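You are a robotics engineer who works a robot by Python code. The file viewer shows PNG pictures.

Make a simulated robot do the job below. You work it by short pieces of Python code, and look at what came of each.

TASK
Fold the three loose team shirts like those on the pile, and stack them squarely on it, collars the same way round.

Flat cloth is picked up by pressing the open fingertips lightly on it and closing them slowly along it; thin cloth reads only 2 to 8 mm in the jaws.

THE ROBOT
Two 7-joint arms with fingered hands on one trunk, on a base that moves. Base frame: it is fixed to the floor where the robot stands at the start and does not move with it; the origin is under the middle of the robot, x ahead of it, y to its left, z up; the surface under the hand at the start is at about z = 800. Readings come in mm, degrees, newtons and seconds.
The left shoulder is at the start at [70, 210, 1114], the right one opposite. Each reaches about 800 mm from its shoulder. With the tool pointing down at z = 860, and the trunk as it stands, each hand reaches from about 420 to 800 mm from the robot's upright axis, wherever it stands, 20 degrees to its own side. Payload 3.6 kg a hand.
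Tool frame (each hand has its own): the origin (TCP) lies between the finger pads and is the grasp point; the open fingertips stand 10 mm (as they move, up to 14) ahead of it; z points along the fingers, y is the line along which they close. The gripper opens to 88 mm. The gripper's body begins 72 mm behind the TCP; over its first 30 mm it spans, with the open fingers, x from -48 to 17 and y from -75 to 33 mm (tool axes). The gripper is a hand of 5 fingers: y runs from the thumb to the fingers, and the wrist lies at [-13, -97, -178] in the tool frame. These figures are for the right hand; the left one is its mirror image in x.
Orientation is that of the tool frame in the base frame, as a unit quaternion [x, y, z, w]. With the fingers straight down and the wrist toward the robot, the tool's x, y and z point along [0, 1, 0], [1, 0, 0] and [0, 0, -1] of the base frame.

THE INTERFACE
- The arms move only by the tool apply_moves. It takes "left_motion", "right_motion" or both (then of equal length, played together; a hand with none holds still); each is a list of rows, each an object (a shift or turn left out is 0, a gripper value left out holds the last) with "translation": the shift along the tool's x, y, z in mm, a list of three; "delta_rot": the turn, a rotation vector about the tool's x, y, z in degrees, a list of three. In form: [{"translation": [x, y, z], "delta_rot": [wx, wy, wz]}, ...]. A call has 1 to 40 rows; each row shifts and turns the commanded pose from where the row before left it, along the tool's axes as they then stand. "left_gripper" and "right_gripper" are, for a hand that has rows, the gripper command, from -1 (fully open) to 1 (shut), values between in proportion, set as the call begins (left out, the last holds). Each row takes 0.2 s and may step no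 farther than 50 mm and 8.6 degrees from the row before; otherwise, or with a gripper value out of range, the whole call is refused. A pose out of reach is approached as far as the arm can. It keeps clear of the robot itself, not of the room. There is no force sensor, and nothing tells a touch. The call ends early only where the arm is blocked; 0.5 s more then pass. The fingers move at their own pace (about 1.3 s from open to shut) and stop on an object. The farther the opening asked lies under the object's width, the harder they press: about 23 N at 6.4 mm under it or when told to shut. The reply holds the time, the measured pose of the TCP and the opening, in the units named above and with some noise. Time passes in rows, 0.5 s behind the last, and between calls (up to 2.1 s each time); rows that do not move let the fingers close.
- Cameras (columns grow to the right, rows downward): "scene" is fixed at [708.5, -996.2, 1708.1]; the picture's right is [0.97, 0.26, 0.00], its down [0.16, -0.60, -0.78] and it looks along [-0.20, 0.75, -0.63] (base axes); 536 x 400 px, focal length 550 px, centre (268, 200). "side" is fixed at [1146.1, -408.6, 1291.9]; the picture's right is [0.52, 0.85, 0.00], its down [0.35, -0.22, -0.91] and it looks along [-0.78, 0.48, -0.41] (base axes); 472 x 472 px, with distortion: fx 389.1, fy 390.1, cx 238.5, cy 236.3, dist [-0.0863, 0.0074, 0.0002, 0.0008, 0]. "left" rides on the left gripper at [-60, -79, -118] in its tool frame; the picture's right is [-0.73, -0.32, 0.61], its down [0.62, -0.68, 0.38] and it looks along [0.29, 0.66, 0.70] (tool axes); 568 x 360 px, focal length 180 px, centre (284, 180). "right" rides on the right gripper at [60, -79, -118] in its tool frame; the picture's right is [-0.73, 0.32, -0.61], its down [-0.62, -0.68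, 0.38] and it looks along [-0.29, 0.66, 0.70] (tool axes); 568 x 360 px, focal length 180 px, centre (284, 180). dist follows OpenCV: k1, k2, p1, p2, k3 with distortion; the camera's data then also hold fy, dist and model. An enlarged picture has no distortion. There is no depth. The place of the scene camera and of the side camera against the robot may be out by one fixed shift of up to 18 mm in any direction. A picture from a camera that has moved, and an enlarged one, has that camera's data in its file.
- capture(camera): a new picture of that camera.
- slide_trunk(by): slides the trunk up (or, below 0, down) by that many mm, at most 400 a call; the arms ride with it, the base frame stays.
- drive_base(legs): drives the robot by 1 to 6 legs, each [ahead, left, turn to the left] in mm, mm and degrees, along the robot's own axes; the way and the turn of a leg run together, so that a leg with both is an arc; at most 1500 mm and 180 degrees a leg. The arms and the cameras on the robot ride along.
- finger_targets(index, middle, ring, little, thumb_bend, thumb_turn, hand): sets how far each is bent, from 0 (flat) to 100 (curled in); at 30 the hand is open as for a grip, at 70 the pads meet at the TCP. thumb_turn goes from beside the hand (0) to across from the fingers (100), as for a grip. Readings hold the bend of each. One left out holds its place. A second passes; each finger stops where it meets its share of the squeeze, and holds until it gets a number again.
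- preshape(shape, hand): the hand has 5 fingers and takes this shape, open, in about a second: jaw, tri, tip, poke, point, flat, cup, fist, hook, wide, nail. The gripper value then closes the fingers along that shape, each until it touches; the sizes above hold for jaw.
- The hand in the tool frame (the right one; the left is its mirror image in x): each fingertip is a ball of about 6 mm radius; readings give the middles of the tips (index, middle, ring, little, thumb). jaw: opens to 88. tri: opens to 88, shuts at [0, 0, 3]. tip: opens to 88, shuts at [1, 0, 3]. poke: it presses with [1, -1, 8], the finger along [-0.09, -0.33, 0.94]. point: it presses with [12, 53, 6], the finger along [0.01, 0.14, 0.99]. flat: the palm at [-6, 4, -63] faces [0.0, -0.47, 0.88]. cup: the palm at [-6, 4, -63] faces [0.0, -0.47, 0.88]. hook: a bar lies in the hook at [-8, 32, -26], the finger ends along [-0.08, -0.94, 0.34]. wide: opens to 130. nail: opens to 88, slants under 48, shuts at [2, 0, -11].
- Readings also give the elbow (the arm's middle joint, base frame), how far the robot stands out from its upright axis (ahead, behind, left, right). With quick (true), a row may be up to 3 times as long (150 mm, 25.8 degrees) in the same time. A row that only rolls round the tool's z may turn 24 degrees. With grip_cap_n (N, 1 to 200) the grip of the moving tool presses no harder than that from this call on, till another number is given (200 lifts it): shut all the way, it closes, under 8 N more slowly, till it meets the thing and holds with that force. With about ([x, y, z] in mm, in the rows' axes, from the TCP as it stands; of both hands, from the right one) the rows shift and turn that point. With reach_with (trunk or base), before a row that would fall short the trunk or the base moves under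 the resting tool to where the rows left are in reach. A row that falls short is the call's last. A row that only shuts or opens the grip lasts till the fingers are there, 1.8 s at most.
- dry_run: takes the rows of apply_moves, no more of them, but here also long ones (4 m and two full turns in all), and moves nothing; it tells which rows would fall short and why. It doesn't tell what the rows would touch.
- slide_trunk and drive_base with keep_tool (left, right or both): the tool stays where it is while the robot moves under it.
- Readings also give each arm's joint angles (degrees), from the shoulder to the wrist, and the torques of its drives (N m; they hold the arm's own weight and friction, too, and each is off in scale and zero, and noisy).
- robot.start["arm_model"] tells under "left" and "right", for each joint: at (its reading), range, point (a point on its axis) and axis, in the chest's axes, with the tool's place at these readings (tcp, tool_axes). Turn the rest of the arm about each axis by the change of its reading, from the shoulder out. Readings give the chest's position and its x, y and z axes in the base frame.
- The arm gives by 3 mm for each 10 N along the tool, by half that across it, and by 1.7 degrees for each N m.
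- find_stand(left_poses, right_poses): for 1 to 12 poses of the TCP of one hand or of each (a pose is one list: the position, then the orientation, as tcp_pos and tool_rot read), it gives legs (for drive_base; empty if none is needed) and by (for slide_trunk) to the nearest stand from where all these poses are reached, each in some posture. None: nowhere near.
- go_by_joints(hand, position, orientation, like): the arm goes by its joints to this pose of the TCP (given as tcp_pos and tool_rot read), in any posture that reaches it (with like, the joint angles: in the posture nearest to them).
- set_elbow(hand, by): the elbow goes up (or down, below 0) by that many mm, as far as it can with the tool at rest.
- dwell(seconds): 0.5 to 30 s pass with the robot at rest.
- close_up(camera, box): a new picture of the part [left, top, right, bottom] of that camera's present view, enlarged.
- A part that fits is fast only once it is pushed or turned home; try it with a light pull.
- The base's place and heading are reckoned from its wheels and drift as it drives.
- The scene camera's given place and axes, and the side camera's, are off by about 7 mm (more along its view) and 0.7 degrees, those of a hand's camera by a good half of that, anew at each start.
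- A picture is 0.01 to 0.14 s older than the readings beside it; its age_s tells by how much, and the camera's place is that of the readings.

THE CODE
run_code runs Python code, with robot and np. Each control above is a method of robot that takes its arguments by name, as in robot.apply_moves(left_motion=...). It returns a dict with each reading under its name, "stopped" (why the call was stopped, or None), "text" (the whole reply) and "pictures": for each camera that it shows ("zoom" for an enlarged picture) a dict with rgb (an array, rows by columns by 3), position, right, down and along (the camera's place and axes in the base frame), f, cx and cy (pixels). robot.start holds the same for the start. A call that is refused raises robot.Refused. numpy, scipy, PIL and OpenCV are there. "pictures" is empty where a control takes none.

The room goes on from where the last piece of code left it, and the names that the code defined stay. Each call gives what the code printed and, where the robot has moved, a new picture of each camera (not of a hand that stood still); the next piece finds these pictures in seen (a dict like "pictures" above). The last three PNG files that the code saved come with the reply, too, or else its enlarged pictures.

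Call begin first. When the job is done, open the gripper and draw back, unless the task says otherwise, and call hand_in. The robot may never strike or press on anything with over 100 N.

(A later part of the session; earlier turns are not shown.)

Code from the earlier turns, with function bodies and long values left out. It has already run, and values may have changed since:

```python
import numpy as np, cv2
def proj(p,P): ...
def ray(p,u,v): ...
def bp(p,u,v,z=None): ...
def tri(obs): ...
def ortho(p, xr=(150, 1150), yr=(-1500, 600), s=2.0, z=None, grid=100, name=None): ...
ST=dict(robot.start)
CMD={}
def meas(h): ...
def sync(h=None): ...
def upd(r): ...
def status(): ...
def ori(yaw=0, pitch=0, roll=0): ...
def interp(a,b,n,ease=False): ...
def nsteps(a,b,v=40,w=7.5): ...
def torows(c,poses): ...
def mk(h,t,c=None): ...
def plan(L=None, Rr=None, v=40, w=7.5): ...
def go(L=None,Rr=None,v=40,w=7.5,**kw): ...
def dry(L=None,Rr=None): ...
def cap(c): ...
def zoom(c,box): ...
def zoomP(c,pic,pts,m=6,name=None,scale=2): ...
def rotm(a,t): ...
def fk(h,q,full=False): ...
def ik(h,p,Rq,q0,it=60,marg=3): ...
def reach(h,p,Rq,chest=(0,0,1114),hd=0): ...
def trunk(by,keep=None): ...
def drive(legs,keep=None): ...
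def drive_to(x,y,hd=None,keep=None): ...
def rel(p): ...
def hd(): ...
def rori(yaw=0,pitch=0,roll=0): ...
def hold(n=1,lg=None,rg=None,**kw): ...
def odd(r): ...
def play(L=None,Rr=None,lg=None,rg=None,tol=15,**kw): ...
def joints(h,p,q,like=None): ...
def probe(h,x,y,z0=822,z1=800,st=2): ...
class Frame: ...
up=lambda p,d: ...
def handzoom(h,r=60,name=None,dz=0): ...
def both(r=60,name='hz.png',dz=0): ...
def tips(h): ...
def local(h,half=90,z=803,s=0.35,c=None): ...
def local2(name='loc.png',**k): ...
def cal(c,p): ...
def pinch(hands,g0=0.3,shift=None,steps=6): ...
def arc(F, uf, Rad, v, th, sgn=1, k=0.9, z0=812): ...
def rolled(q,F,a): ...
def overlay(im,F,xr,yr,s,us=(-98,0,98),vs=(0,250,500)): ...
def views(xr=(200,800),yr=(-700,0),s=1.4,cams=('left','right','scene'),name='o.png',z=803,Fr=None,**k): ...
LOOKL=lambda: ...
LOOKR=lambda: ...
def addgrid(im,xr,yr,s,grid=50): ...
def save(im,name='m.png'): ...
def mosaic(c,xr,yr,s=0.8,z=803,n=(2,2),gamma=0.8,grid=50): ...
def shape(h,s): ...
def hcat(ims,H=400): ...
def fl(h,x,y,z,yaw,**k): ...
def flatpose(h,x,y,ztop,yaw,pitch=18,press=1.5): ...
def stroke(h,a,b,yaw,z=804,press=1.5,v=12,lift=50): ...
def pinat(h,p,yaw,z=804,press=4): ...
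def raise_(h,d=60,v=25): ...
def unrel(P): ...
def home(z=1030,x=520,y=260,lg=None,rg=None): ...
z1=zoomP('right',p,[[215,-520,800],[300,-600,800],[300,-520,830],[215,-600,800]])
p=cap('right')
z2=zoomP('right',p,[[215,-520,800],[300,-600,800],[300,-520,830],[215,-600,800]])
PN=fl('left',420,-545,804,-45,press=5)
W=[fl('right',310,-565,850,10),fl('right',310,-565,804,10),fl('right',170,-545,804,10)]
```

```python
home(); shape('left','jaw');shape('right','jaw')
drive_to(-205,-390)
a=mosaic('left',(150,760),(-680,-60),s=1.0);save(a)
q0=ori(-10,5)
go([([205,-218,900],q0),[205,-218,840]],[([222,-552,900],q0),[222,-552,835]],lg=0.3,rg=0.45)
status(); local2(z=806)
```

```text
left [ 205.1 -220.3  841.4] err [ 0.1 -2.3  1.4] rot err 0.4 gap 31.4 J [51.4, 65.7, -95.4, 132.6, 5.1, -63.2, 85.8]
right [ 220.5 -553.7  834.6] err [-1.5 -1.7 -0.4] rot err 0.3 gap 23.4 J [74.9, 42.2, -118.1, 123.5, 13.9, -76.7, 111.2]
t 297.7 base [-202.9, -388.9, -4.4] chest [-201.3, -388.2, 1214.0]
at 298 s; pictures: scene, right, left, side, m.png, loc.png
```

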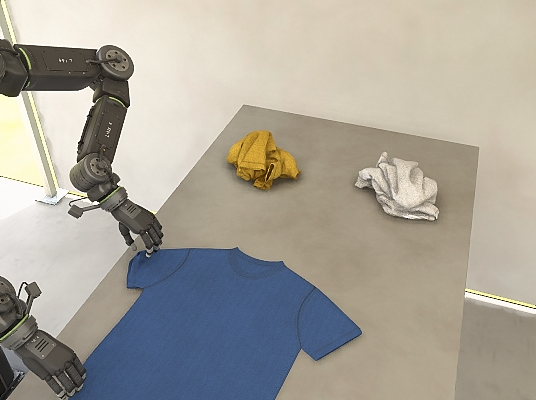

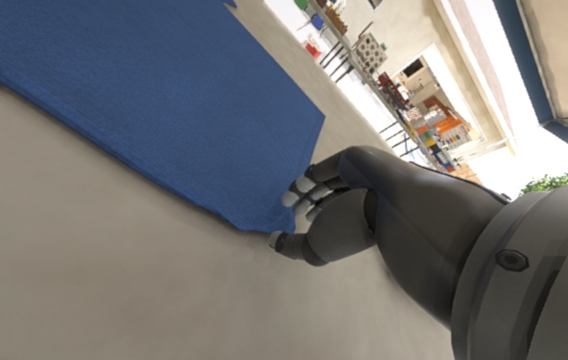

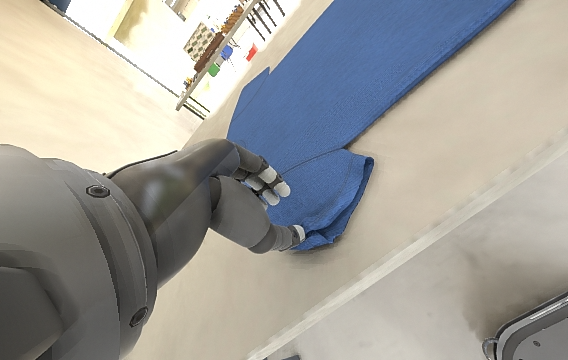

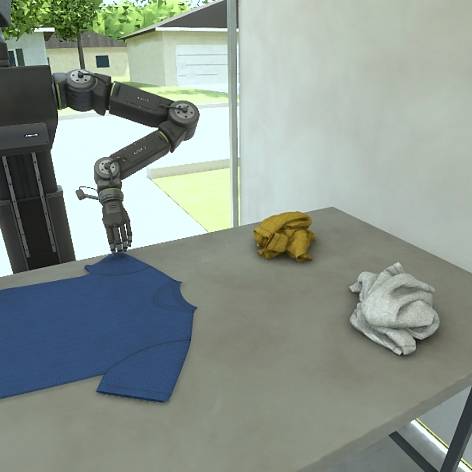

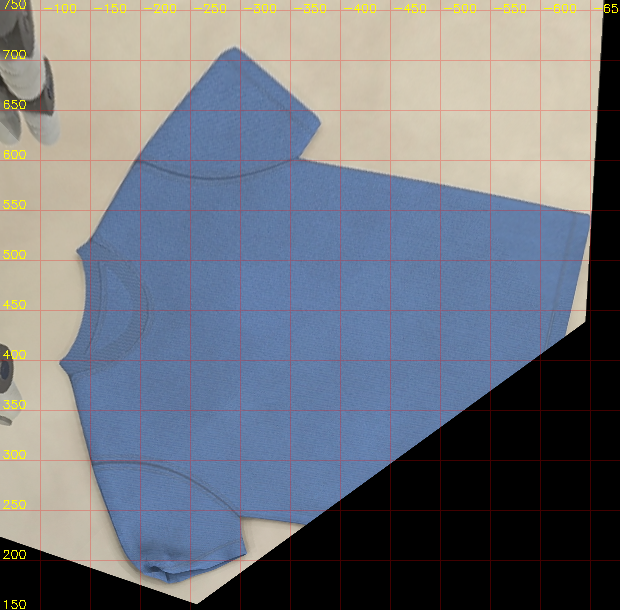

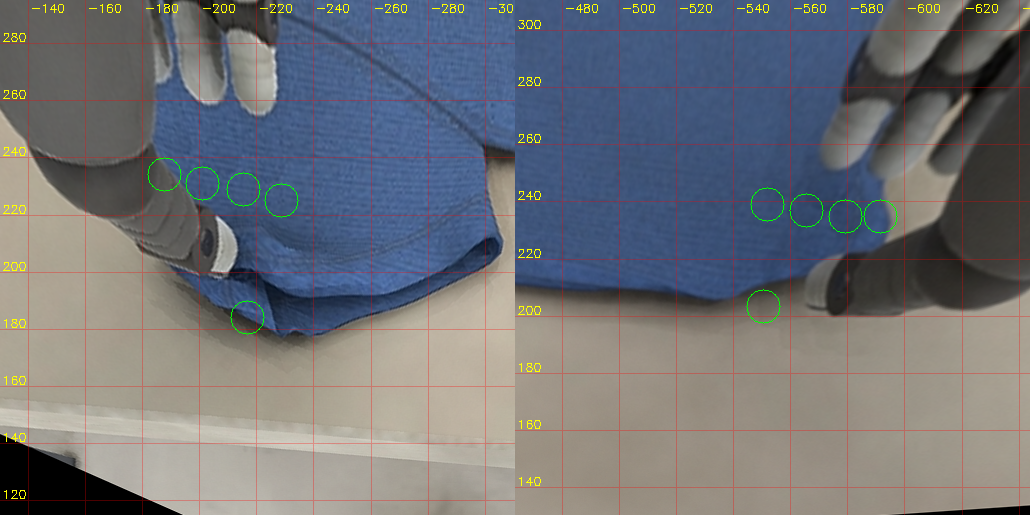

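```python
F=Frame((455,-128),-10); uu=np.r_[F.u,0]; vv=np.r_[F.v,0]
def pinch(g0,shift=None,steps=5,cap=7):
    hands=list(g0); st={h:CMD[h] for h in hands}
    for i in range(1,steps+1):
        g={h:g0[h]+(0.93-g0[h])*i/steps for h in hands}
        f=min(1,(i+0.5)/steps)
        P={h:[(st[h][0]+(np.array(shift[h]) if shift else 0)*f,st[h][1])] for h in hands}
        play(P.get('left'),P.get('right'),lg=g.get('left'),rg=g.get('right'),grip_cap_n=cap)
    hold(2,lg=1 if 'left' in hands else None,rg=1 if 'right' in hands else None,grip_cap_n=cap)
    print({h:ST[h+'_finger_gap'] for h in hands})
GL=np.array([192,-227,809.]);GR=np.array([221,-553,809.])
go([up(GL,25),GL],[up(GR,20),GR],v=8); print(tips('left').round(1),tips('right').round(1))
pinch({'left':0.3,'right':0.45},{'left':uu*16,'right':uu*13}); status()
a1,b1=both(50,'h1.png')
go([up(CMD['left'][0],40)+uu*8],[up(CMD['right'][0],25)+uu*6],v=8); status()
a2,b2=both(80,'h2.png')
```

```text
[[ 211.2 -237.9  810.9]
 [ 214.9 -224.5  810.2]
 [ 216.9 -210.3  812.4]
 [ 220.4 -197.   823.4]
 [ 170.9 -224.8  808.5]] [[ 238.7 -554.1  811.1]
 [ 236.7 -568.   810.1]
 [ 234.3 -581.7  813.3]
 [ 234.3 -593.9  823.2]
 [ 203.  -553.   807.4]]
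{'left': 5.2, 'right': 4.3}
left [ 207.6 -231.8  810. ] err [-0.2 -2.   1. ] rot err 0.4 gap 5.2 J [47.3, 61.0, -95.3, 127.1, 0.3, -62.0, 88.3]
right [ 232.9 -557.4  811.6] err [-0.9 -2.1  2.6] rot err 0.5 gap 4.3 J [71.9, 40.9, -117.5, 117.6, 12.0, -72.9, 110.9]
t 305.3 base [-202.9, -388.9, -4.4] chest [-201.9, -387.4, 1213.6]
left [ 213.7 -233.9  848.4] err [-1.9 -2.7 -0.6] rot err 0.2 gap 4.9 J [50.9, 63.1, -92.8, 131.9, 6.8, -64.9, 84.6]
right [ 241.  -557.7  834.7] err [ 1.3 -1.4  0.7] rot err 0.3 gap 4.2 J [75.2, 41.9, -117.0, 119.8, 15.3, -73.5, 109.3]
t 307.0 base [-202.8, -388.9, -4.4] chest [-200.7, -388.2, 1214.5]
at 307 s; pictures: scene, right, left, side, h1.png, h2.png
```

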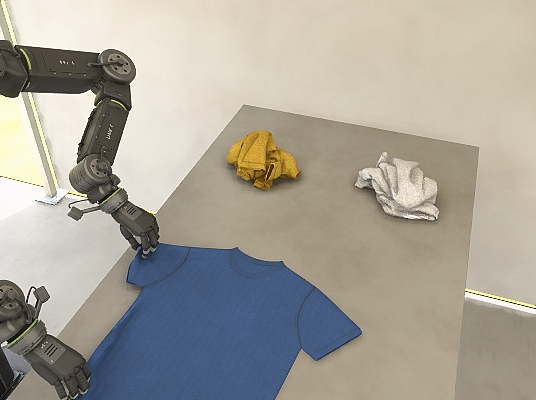

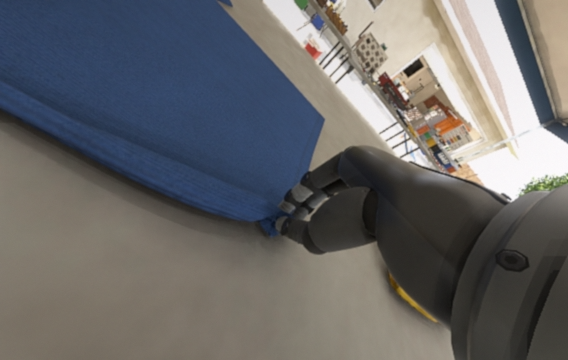

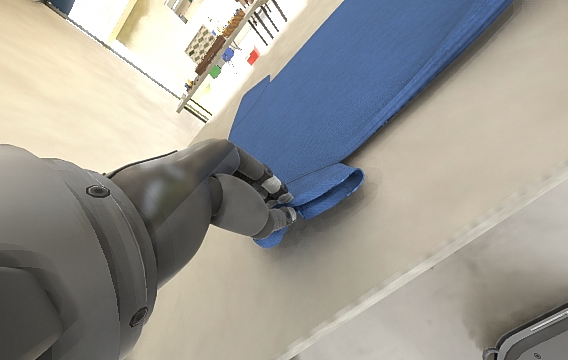

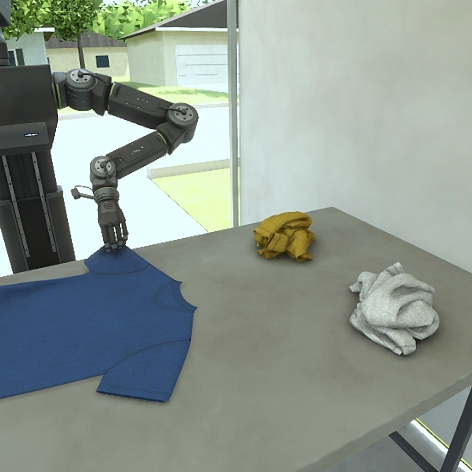

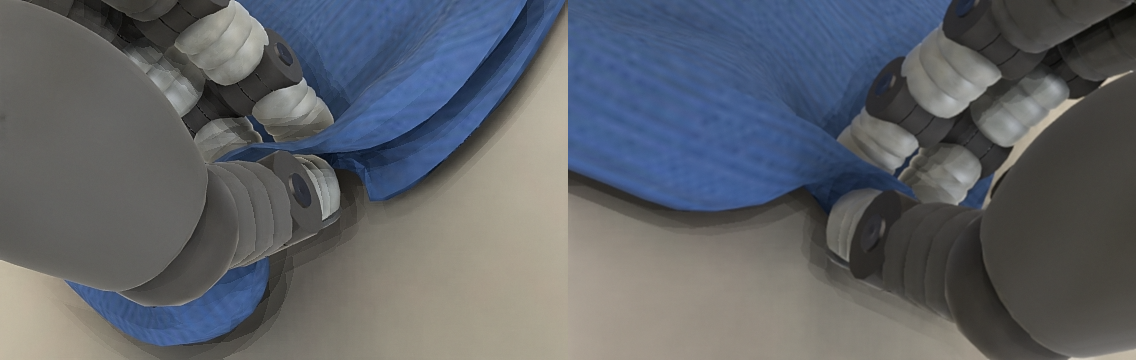

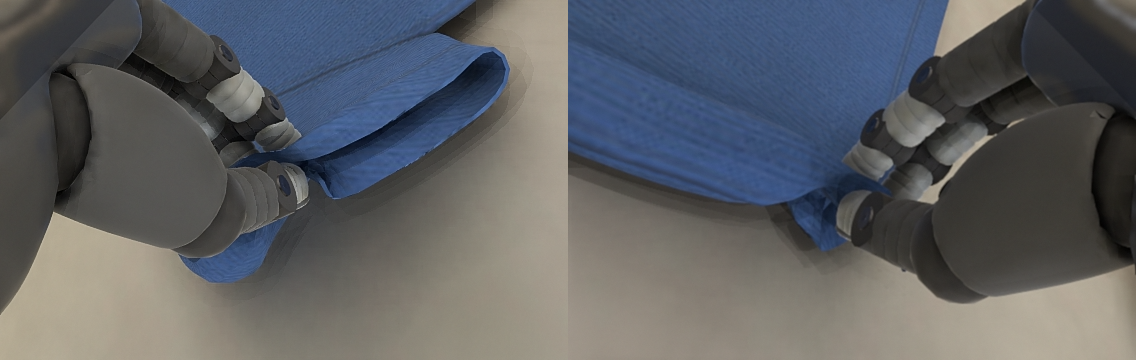

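```python
ths=[35,50,65,80,95]
L=[(arc(F,-100,126,146,t,k=0.95,z0=808),ori(-10,5-t/180*25)) for t in ths]
Rr=[(arc(F,-100,48,461,t,k=0.95,z0=810),ori(-10,5-t/180*30)) for t in ths]
print(dry(L,Rr)['text'][:100])
go(L,Rr,v=10); status()
views(xr=(150,750),Fr=F); a,b=both(130,'h1.png')
```

```text
every row is in reach
left fingertips at the last pose, as now bent (base frame): [[347.0, -264.0, 9
left [ 342.3 -260.   927.3] err [ 0.3 -3.7  0.1] rot err 0.4 gap 4.9 J [72.8, 48.8, -85.7, 107.1, 51.9, -68.2, 58.6]
right [ 281.3 -567.1  857.7] err [ 0.7 -1.7  2.3] rot err 0.1 gap 4.2 J [83.8, 40.2, -112.7, 107.2, 47.8, -62.8, 89.0]
t 311.6 base [-202.8, -388.9, -4.4] chest [-199.9, -388.4, 1213.6]
at 312 s; pictures: scene, right, left, side, o.png, h1.png
```

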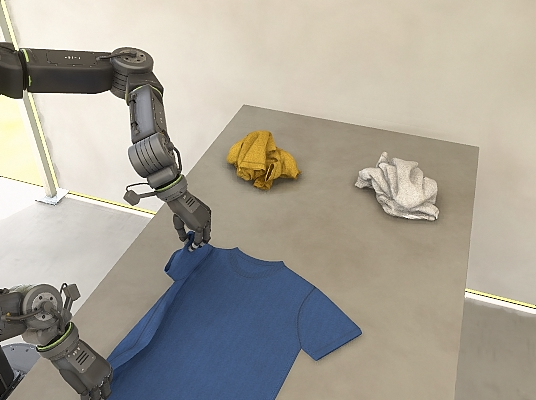

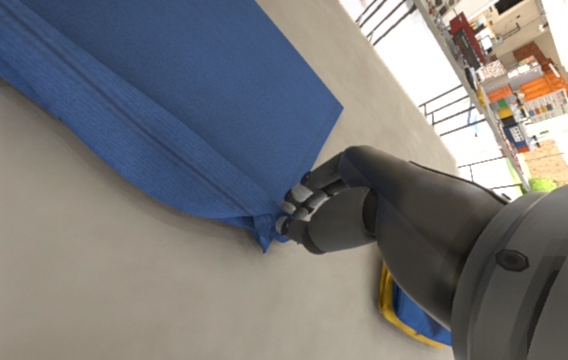

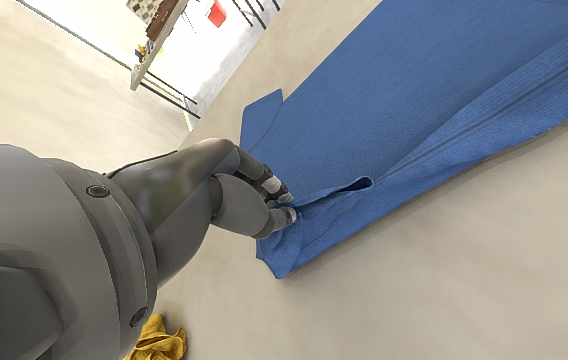

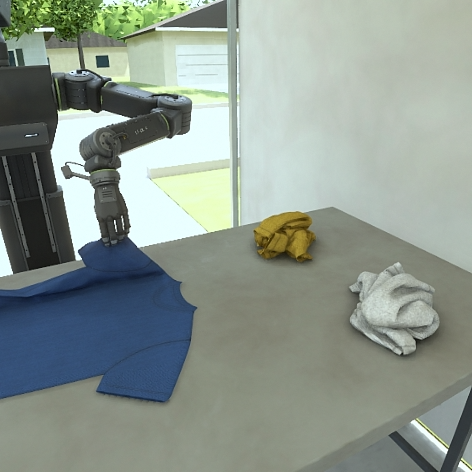

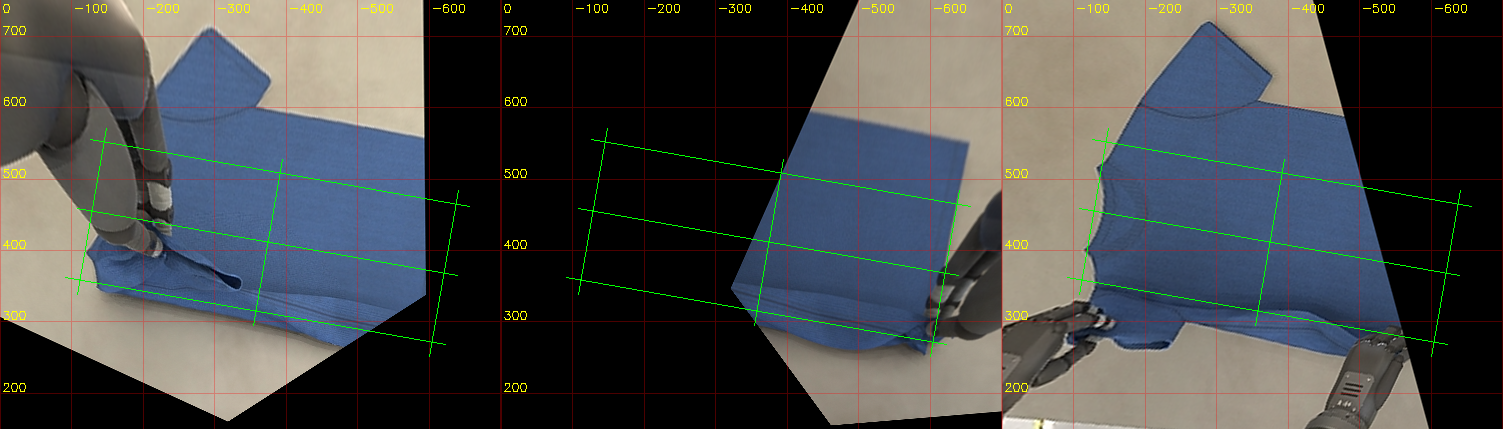

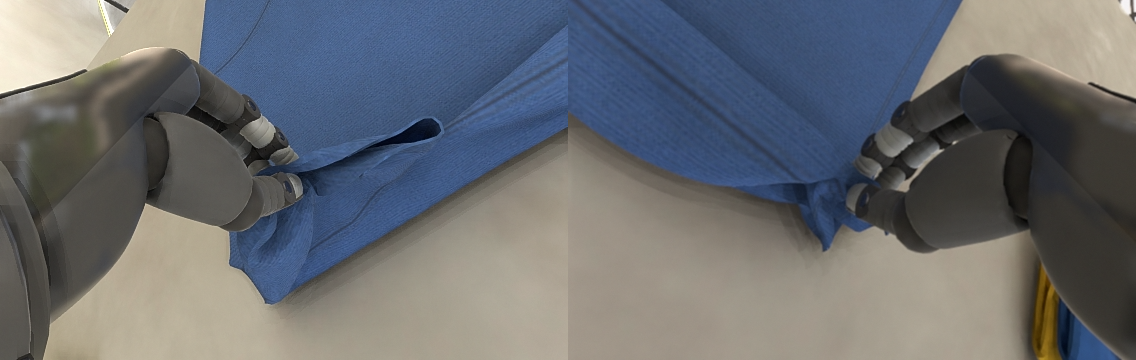

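```python
ths=[110,125,140,155,168]
L=[(arc(F,-100,130,146,t,k=0.95,z0=808),ori(-10,max(-8,5-t/180*25))) for t in ths]
Rr=[(arc(F,-100,52,461,t,k=0.85,z0=816),ori(-10,5-t/180*30)) for t in ths]
print(dry(L,Rr)['text'][:100])
go(L,Rr,v=10); status()
views(xr=(150,750),Fr=F); a,b=both(130,'h1.png')
```

```text
every row is in reach
left fingertips at the last pose, as now bent (base frame): [[462.0, -285.0, 8
left [ 457.2 -278.   832.6] err [ 0.8 -1.5 -1.1] rot err 0.3 gap 4.9 J [67.2, 27.0, -85.8, 62.3, 55.8, -51.0, 39.7]
right [ 326.6 -576.2  825.9] err [ 0.  -2.7  0.7] rot err 0.2 gap 4.2 J [80.9, 31.6, -111.0, 82.2, 70.9, -56.7, 65.9]
t 317.0 base [-202.8, -388.9, -4.4] chest [-199.5, -387.4, 1214.8]
at 317 s; pictures: scene, right, left, side, o.png, h1.png
```

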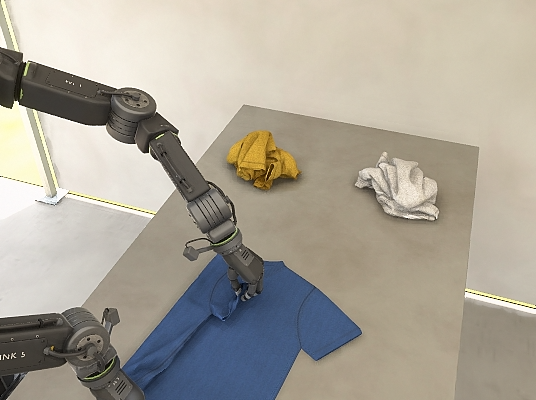

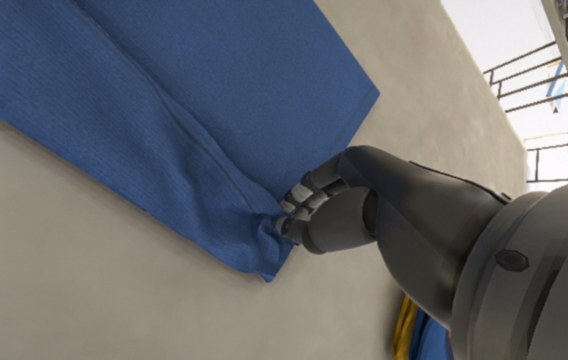

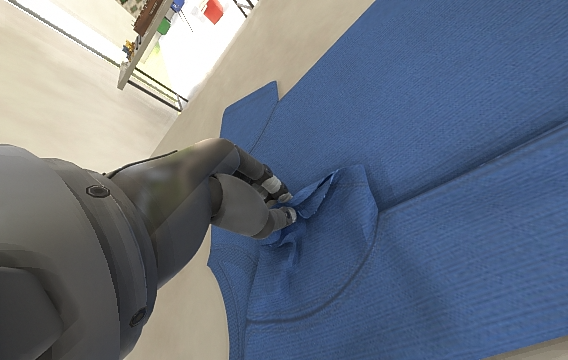

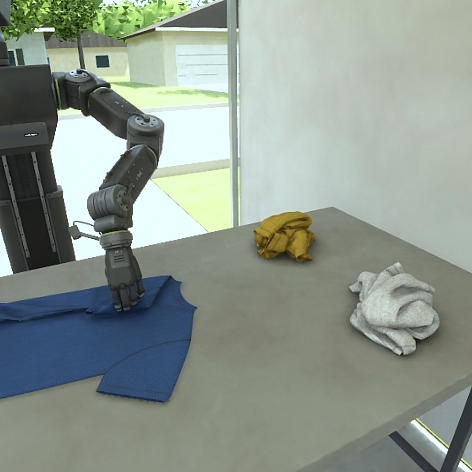

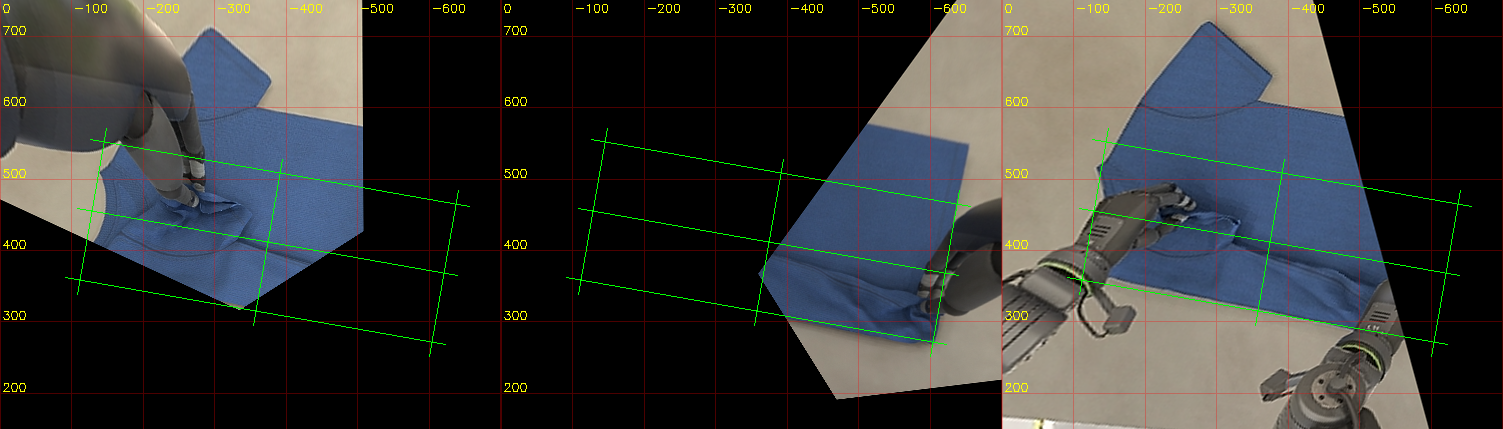

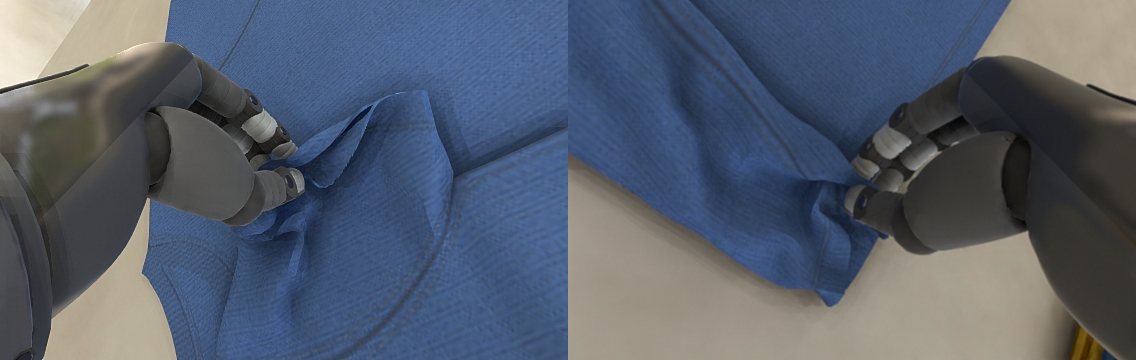

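```python
hold(2,lg=0.3,rg=0.3)
pl_,pr_=CMD['left'][0],CMD['right'][0]
go([np.r_[pl_[:2],824]+uu*8,np.r_[pl_[:2],823]+uu*62],[np.r_[pr_[:2],823]+uu*8,np.r_[pr_[:2],823]+uu*62],v=8)
go([up(CMD['left'][0],60)],[up(CMD['right'][0],60)],v=20)
home(x=540,y=250)
def top(Fr=None,xr=(230,760),yr=(-690,-80),s=0.8,cam='left',name='m.png',z=803,**k):
    im=mosaic(cam,xr,yr,s=s,z=z)
    if Fr is not None: overlay(im,Fr,xr,yr,s,**k)
    if name: save(im,name)
    return im
a=top(F,name=None);b=top(F,cam='right',yr=(-690,-400),name=None); save(np.hstack([a,b]))
```

```text
NOTE {'left hand out of reach, approached as far as the arm can': 'row 9 (row 9: the arm is stretched; short by 6.0 mm and 0.0 degrees)'}
STOPPED: None err 3.2659104213123262
left [ 514.4 -288.   822.1] err [-3.1 -0.7 -0.9] rot err 0.3 gap 28.3 J [68.8, 4.2, -78.1, 16.0, 69.7, -43.5, 8.8]
right [ 388.3 -585.2  824.5] err [ 0.7 -1.   1.5] rot err 0.2 gap 31.1 J [77.9, 23.2, -106.3, 60.3, 78.9, -56.4, 49.8]
t 321.4 base [-202.9, -388.9, -4.4] chest [-199.1, -387.7, 1214.8]
Traceback (most recent call last):
  File "code61", line 4, in <module>
    go([np.r_[pl_[:2],824]+uu*8,np.r_[pl_[:2],823]+uu*62],[np.r_[pr_[:2],823]+uu*8,np.r_[pr_[:2],823]+uu*62],v=8)
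    ~~^^^^^^^^^^^^^^^^^^^^^^^^^^^^^^^^^^^^^^^^^^^^^^^^^^^^^^^^^^^^^^^^^^^^^^^^^^^^^^^^^^^^^^^^^^^^^^^^^^^^^^^^^^^
  File "code3", line 71, in go
    PL,PR=plan(L,Rr,v,w); return play(PL,PR,**kw)
                                 ~~~~^^^^^^^^^^^^
  File "code17", line 23, in play
    print('STOPPED:',r['stopped'],'err',err); status(); sync(); raise RuntimeError('short or stopped')
                                                                ^^^^^^^^^^^^^^^^^^^^^^^^^^^^^^^^^^^^^^
RuntimeError: short or stopped
at 321 s; pictures: scene, right, left, side
```

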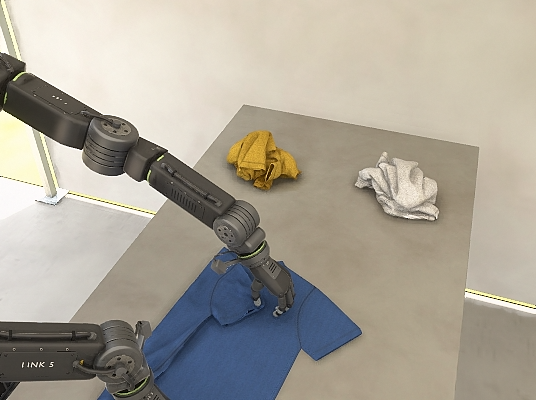

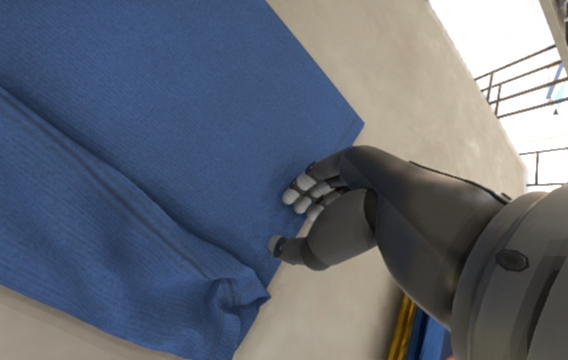

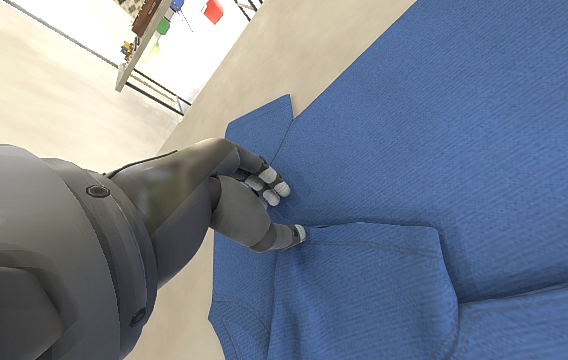

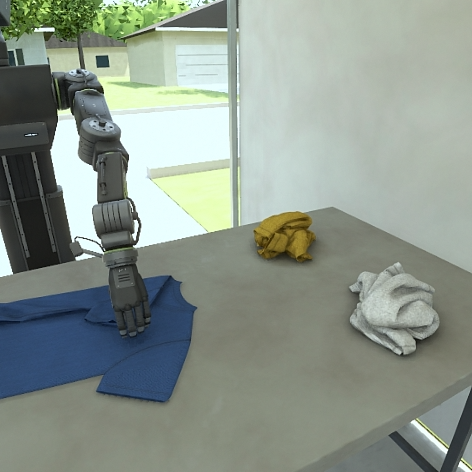

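```python
go([up(CMD['left'][0],60)],[up(CMD['right'][0],60)],v=20)
home(x=540,y=250)
def top(Fr=None,xr=(230,760),yr=(-690,-80),s=0.8,cam='left',name='m.png',z=803,**k):
    im=mosaic(cam,xr,yr,s=s,z=z)
    if Fr is not None: overlay(im,Fr,xr,yr,s,**k)
    if name: save(im,name)
    return im
a=top(F,name=None);b=top(F,cam='right',yr=(-690,-400),name=None); save(np.hstack([a,b]))
```

```text
at 325 s; pictures: scene, right, left, side, m.png
```

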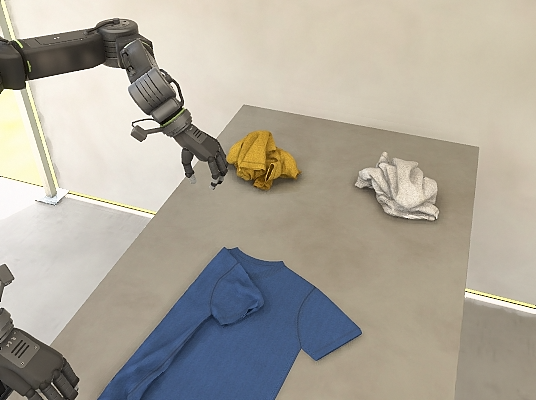

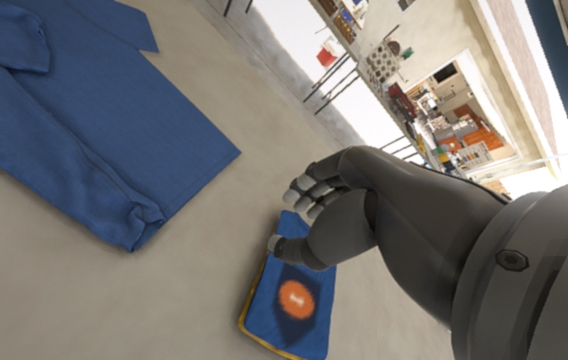

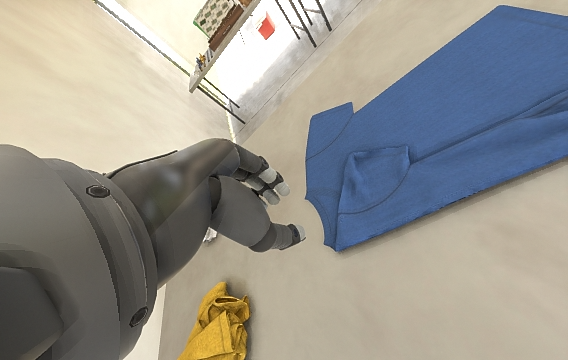

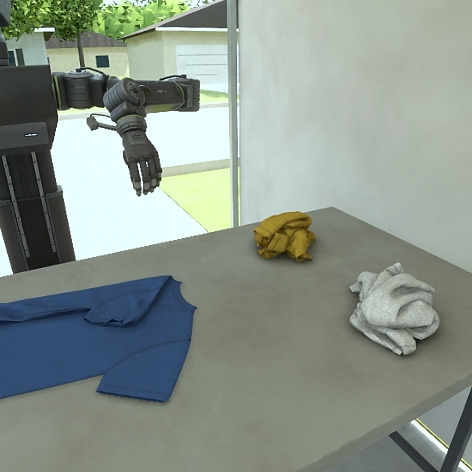

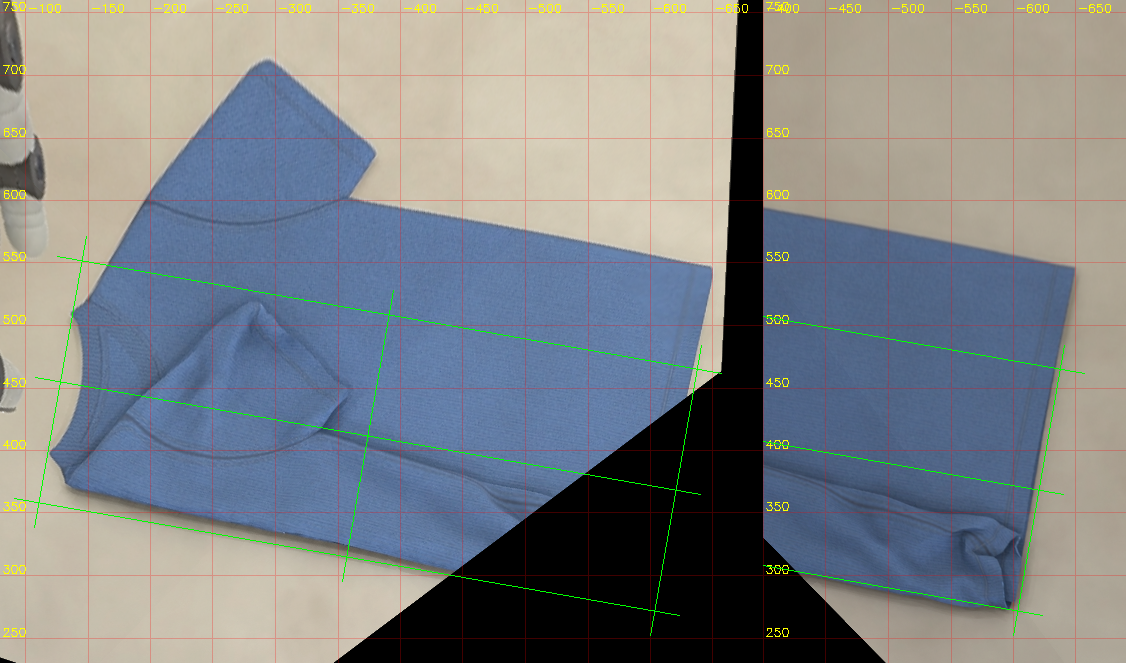

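```python
def spread(h,p,yaw,z,g0=0.7,g1=-1,fixed='thumb',steps=6,pitch=2):
    k='L' if h=='left' else 'Rr'; gk='lg' if h=='left' else 'rg'
    q=ori(yaw,pitch if fixed=='thumb' else -pitch); d=np.array([np.cos(np.radians(yaw)),np.sin(np.radians(yaw)),0])
    half=lambda g:6+22*(1-g)
    sg=1 if fixed=='thumb' else -1
    P=lambda g:np.array([p[0],p[1],z])+sg*d*half(g)
    go(**{k:[(up(P(g0),40),q)],gk:g0}); go(**{k:[P(g0)]},v=10)
    print('spread err',(meas(h)[0]-CMD[h][0]).round(1))
    for g in np.linspace(g0,g1,steps+1)[1:]: go(**{k:[P(g)],gk:float(g)})
    go(**{k:[up(P(g1),50)]},v=20)
spread('right',F.p(-88,468,0),-10,816)
go(Rr=[([330,-660,930],rori(0))])
save(mosaic('right',(240,450),(-650,-400),s=0.5,n=(1,1),grid=25))
```

```text
spread err [ 0.  -0.8 -1.4]
at 336 s; pictures: scene, right, side, m.png
```

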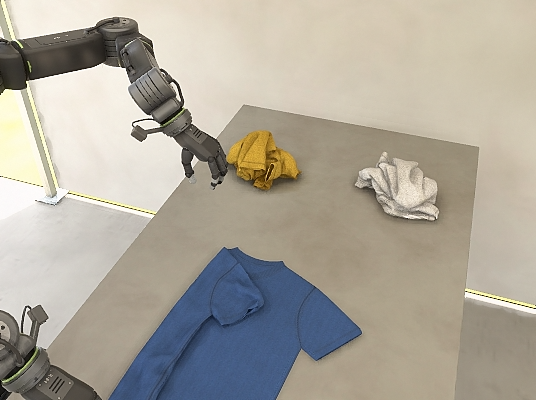

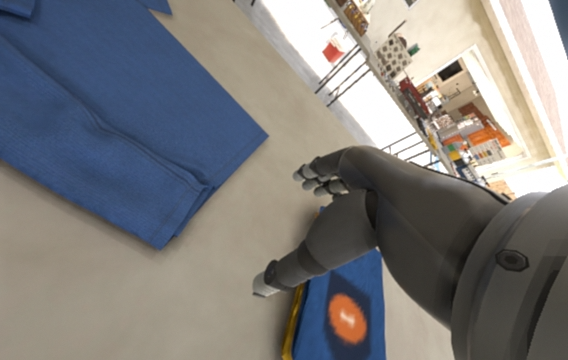

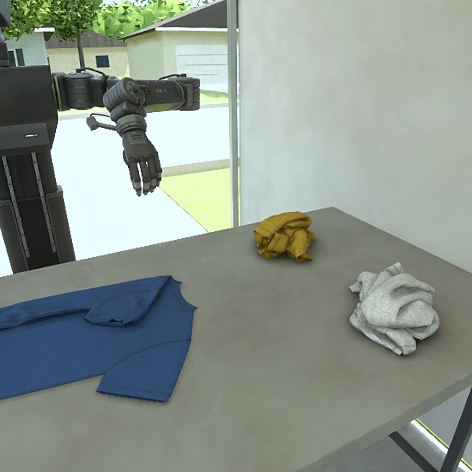

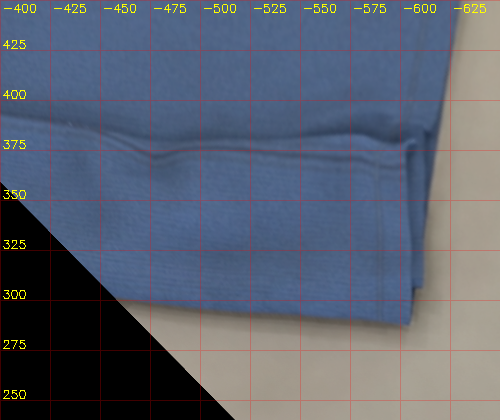

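```python
spread('right',F.p(35,462,0),-10,813,g0=-0.4,g1=-1,fixed='fingers',steps=4,pitch=3)
go(Rr=[([330,-660,930],rori(0))])
im=mosaic('right',(240,450),(-650,-400),s=0.5,n=(1,1),grid=25); overlay(im,F,(240,450),(-650,-400),0.5); save(im)
```

```text
spread err [ 0.4 -1.1  0.9]
at 346 s; pictures: scene, right, side, m.png
```

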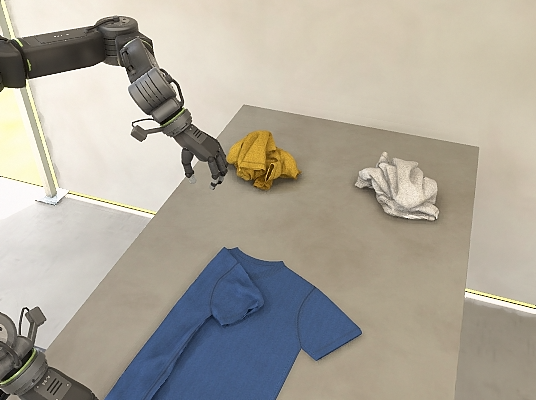

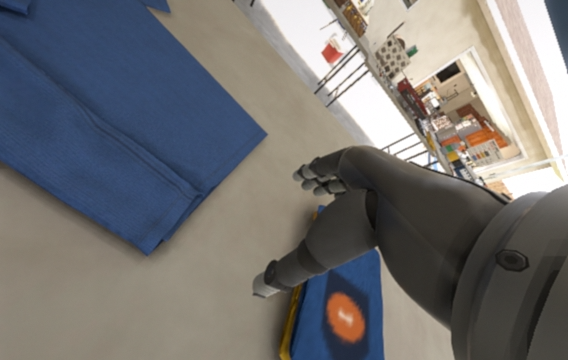

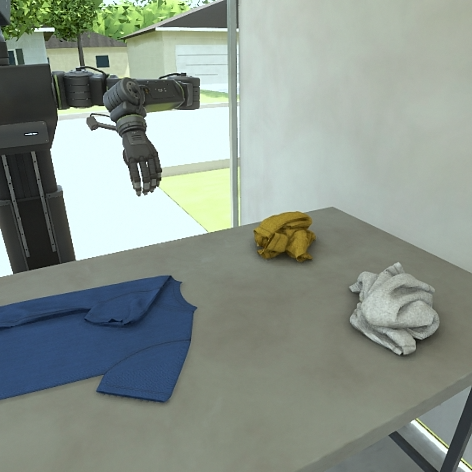

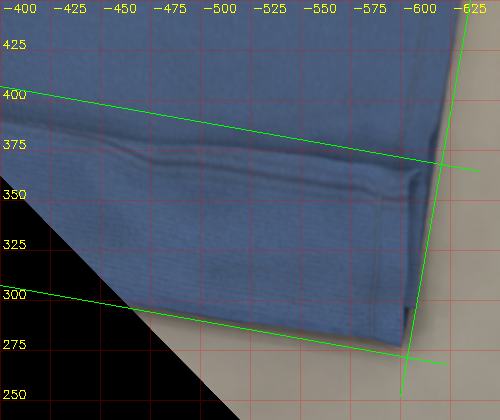

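```python
spread('left',F.p(22,60,0),-10,813,g0=-0.4,g1=-1,fixed='fingers',steps=4,pitch=3)
home(x=540,y=250)
drive_to(-60,-420)
home(x=540,y=270)
a=top(F,name=None);b=top(F,cam='right',yr=(-690,-400),name=None); save(np.hstack([a,b])); status()
```

```text
spread err [-2.4 -1.7  1.2]
left [ 500.6 -186.7 1031.3] err [1.4 2.  1.3] rot err 0.4 gap 81.3 J [80.0, 65.8, -79.6, 113.3, 58.1, -67.8, 52.1]
right [ 455.7 -725.7 1030.6] err [-2.1  1.4  0.6] rot err 0.2 gap 81.3 J [102.7, 65.1, -107.0, 114.2, 61.3, -60.1, 58.5]
t 361.5 base [-60.0, -416.5, -4.4] chest [-56.2, -418.3, 1218.3]
at 364 s; pictures: scene, right, left, side, m.png
```

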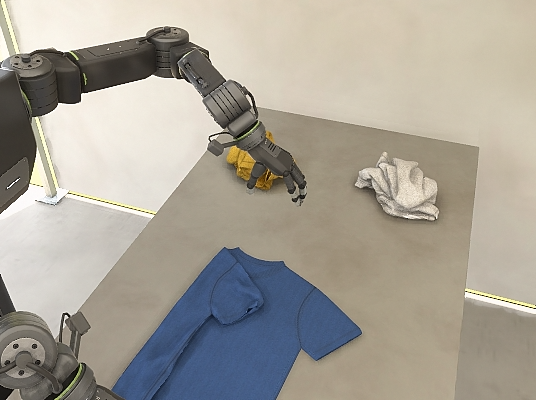

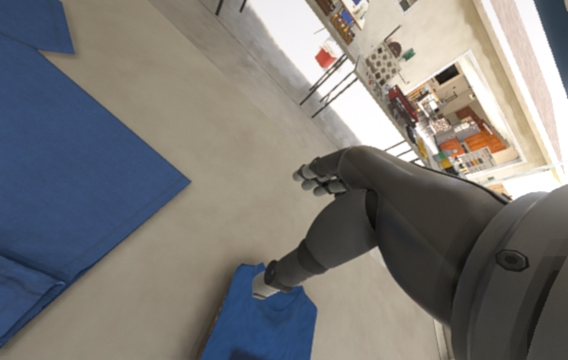

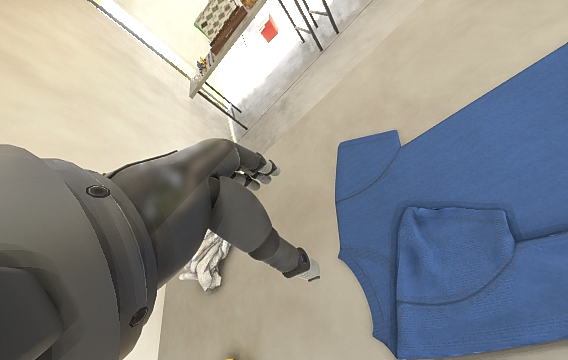

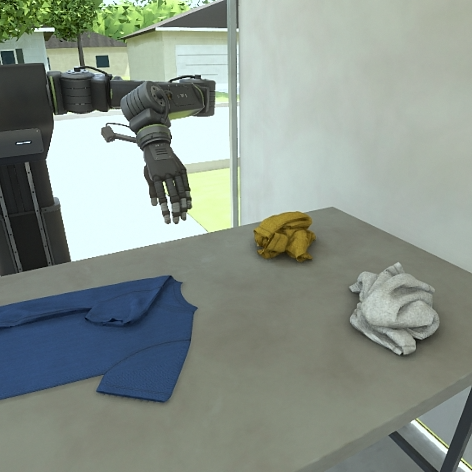

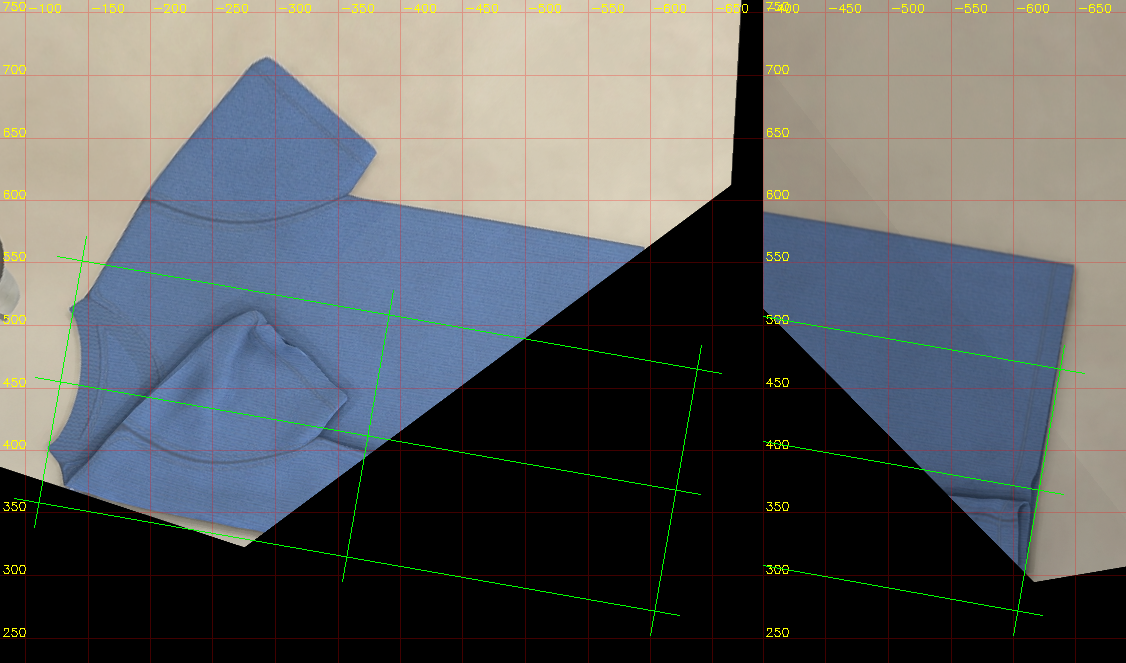

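```python
go([rel([560,270,1040])],[rel([560,-270,1040])]); trunk(-90); drive_to(-40,-420)
q0=ori(-10,-4)
GL=np.array([700,-296,809.]);GR=np.array([541,-626,809.])
L=[(up(GL,60),q0),GL,(F.p(102,140,940),ori(-10,10)),(F.p(-40,140,835),ori(-10,25))]
Rr=[(up(GR,60),q0),GR,(F.p(102,475,870),ori(-10,10)),(F.p(40,475,830),ori(-10,25))]
t=dry(L,Rr)['text']; print(t[:400])
if t.startswith('every'):
    go([L[0],up(GL,25)],[Rr[0],up(GR,25)],lg=0.3,rg=0.4); status(); local2(z=804)
```

```text
right hand would fall short: row 4 (row 4: joint 3, 6 at its end (1 is at the shoulder); short by 14.0 mm and 3.0 degrees; another posture of the arm reaches the last pose; with reach_with the robot looks for a place from which the rows are in reach)
left fingertips at the last pose, as now bent (base frame): [[433.0, -271.0, 855.0], [437.0, -258.0, 854.0], [439.0, -244.0, 857.0], [431.0, -229.0,
at 370 s; pictures: scene, right, left, side
```

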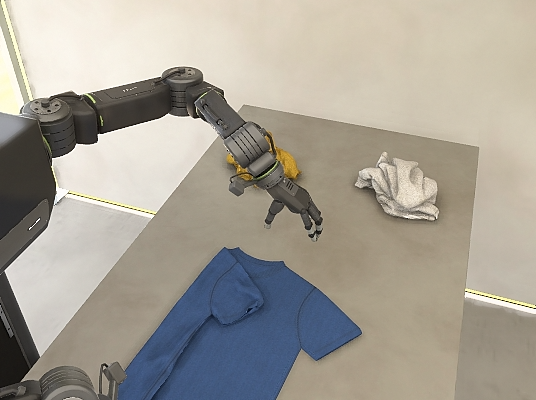

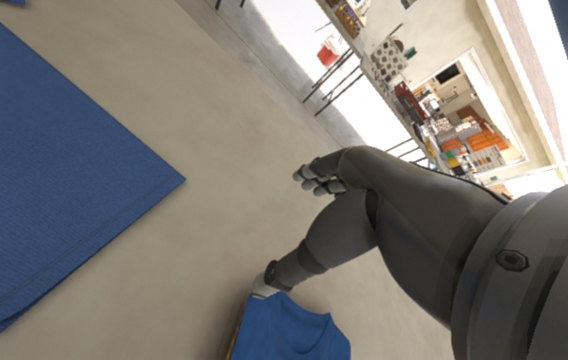

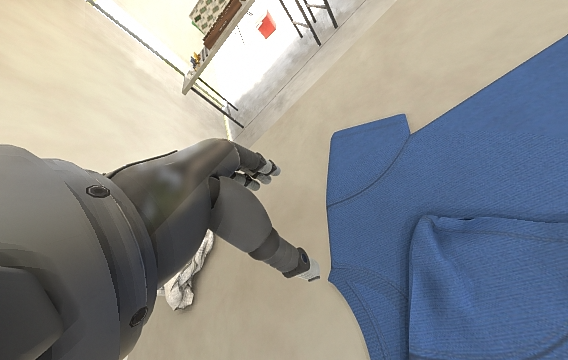

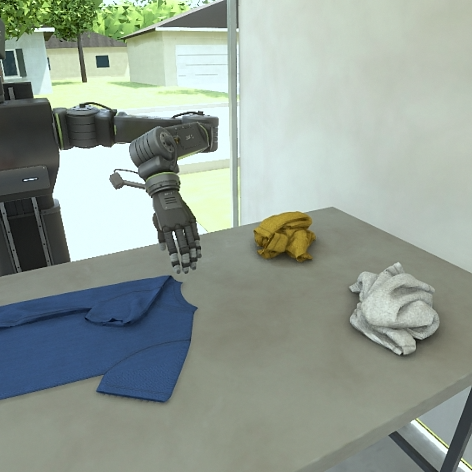

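```python
joints('right',up(GR,70),q0,[45,45,-55,100,50,-60,50]); status()
t=dry(L,Rr)['text']; print(t[:300])
go([L[0],up(GL,25)],[Rr[0],up(GR,25)],lg=0.3,rg=0.4); status(); local2(z=804)
```

```text
left [ 538.1 -192.7  951.3] err [-2.6  0.5  1.2] rot err 0.2 gap 81.3 J [83.8, 63.1, -81.8, 108.8, 60.3, -67.6, 50.3]
right [ 542.9 -626.   878. ] err [ 1.9  0.  -1. ] rot err 0.1 gap 81.3 J [80.1, 40.6, -87.8, 96.0, 51.7, -71.8, 67.2]
t 373.2 base [-40.5, -418.3, -4.2] chest [-36.4, -422.8, 1128.4]
right hand would fall short: row 4 (row 4: joint 3, 6 at its end (1 is at the shoulder); short by 13.0 mm and 3.0 degrees; another posture of the arm reaches the last pose; with reach_with the robot looks for a place from which the rows are in reach)
left fingertips at the last pose, as now bent (ba
left [ 698.1 -296.5  835.4] err [-1.9 -0.5  1.4] rot err 0.2 gap 31.4 J [76.1, 19.2, -80.3, 42.1, 65.7, -52.3, 21.5]
right [ 543.5 -623.1  834. ] err [2.5 2.9 0. ] rot err 0.1 gap 26.2 J [75.4, 39.2, -89.0, 93.4, 47.1, -67.9, 68.8]
t 375.5 base [-40.5, -418.3, -4.2] chest [-34.6, -422.0, 1127.8]
at 375 s; pictures: scene, right, left, side, loc.png
```

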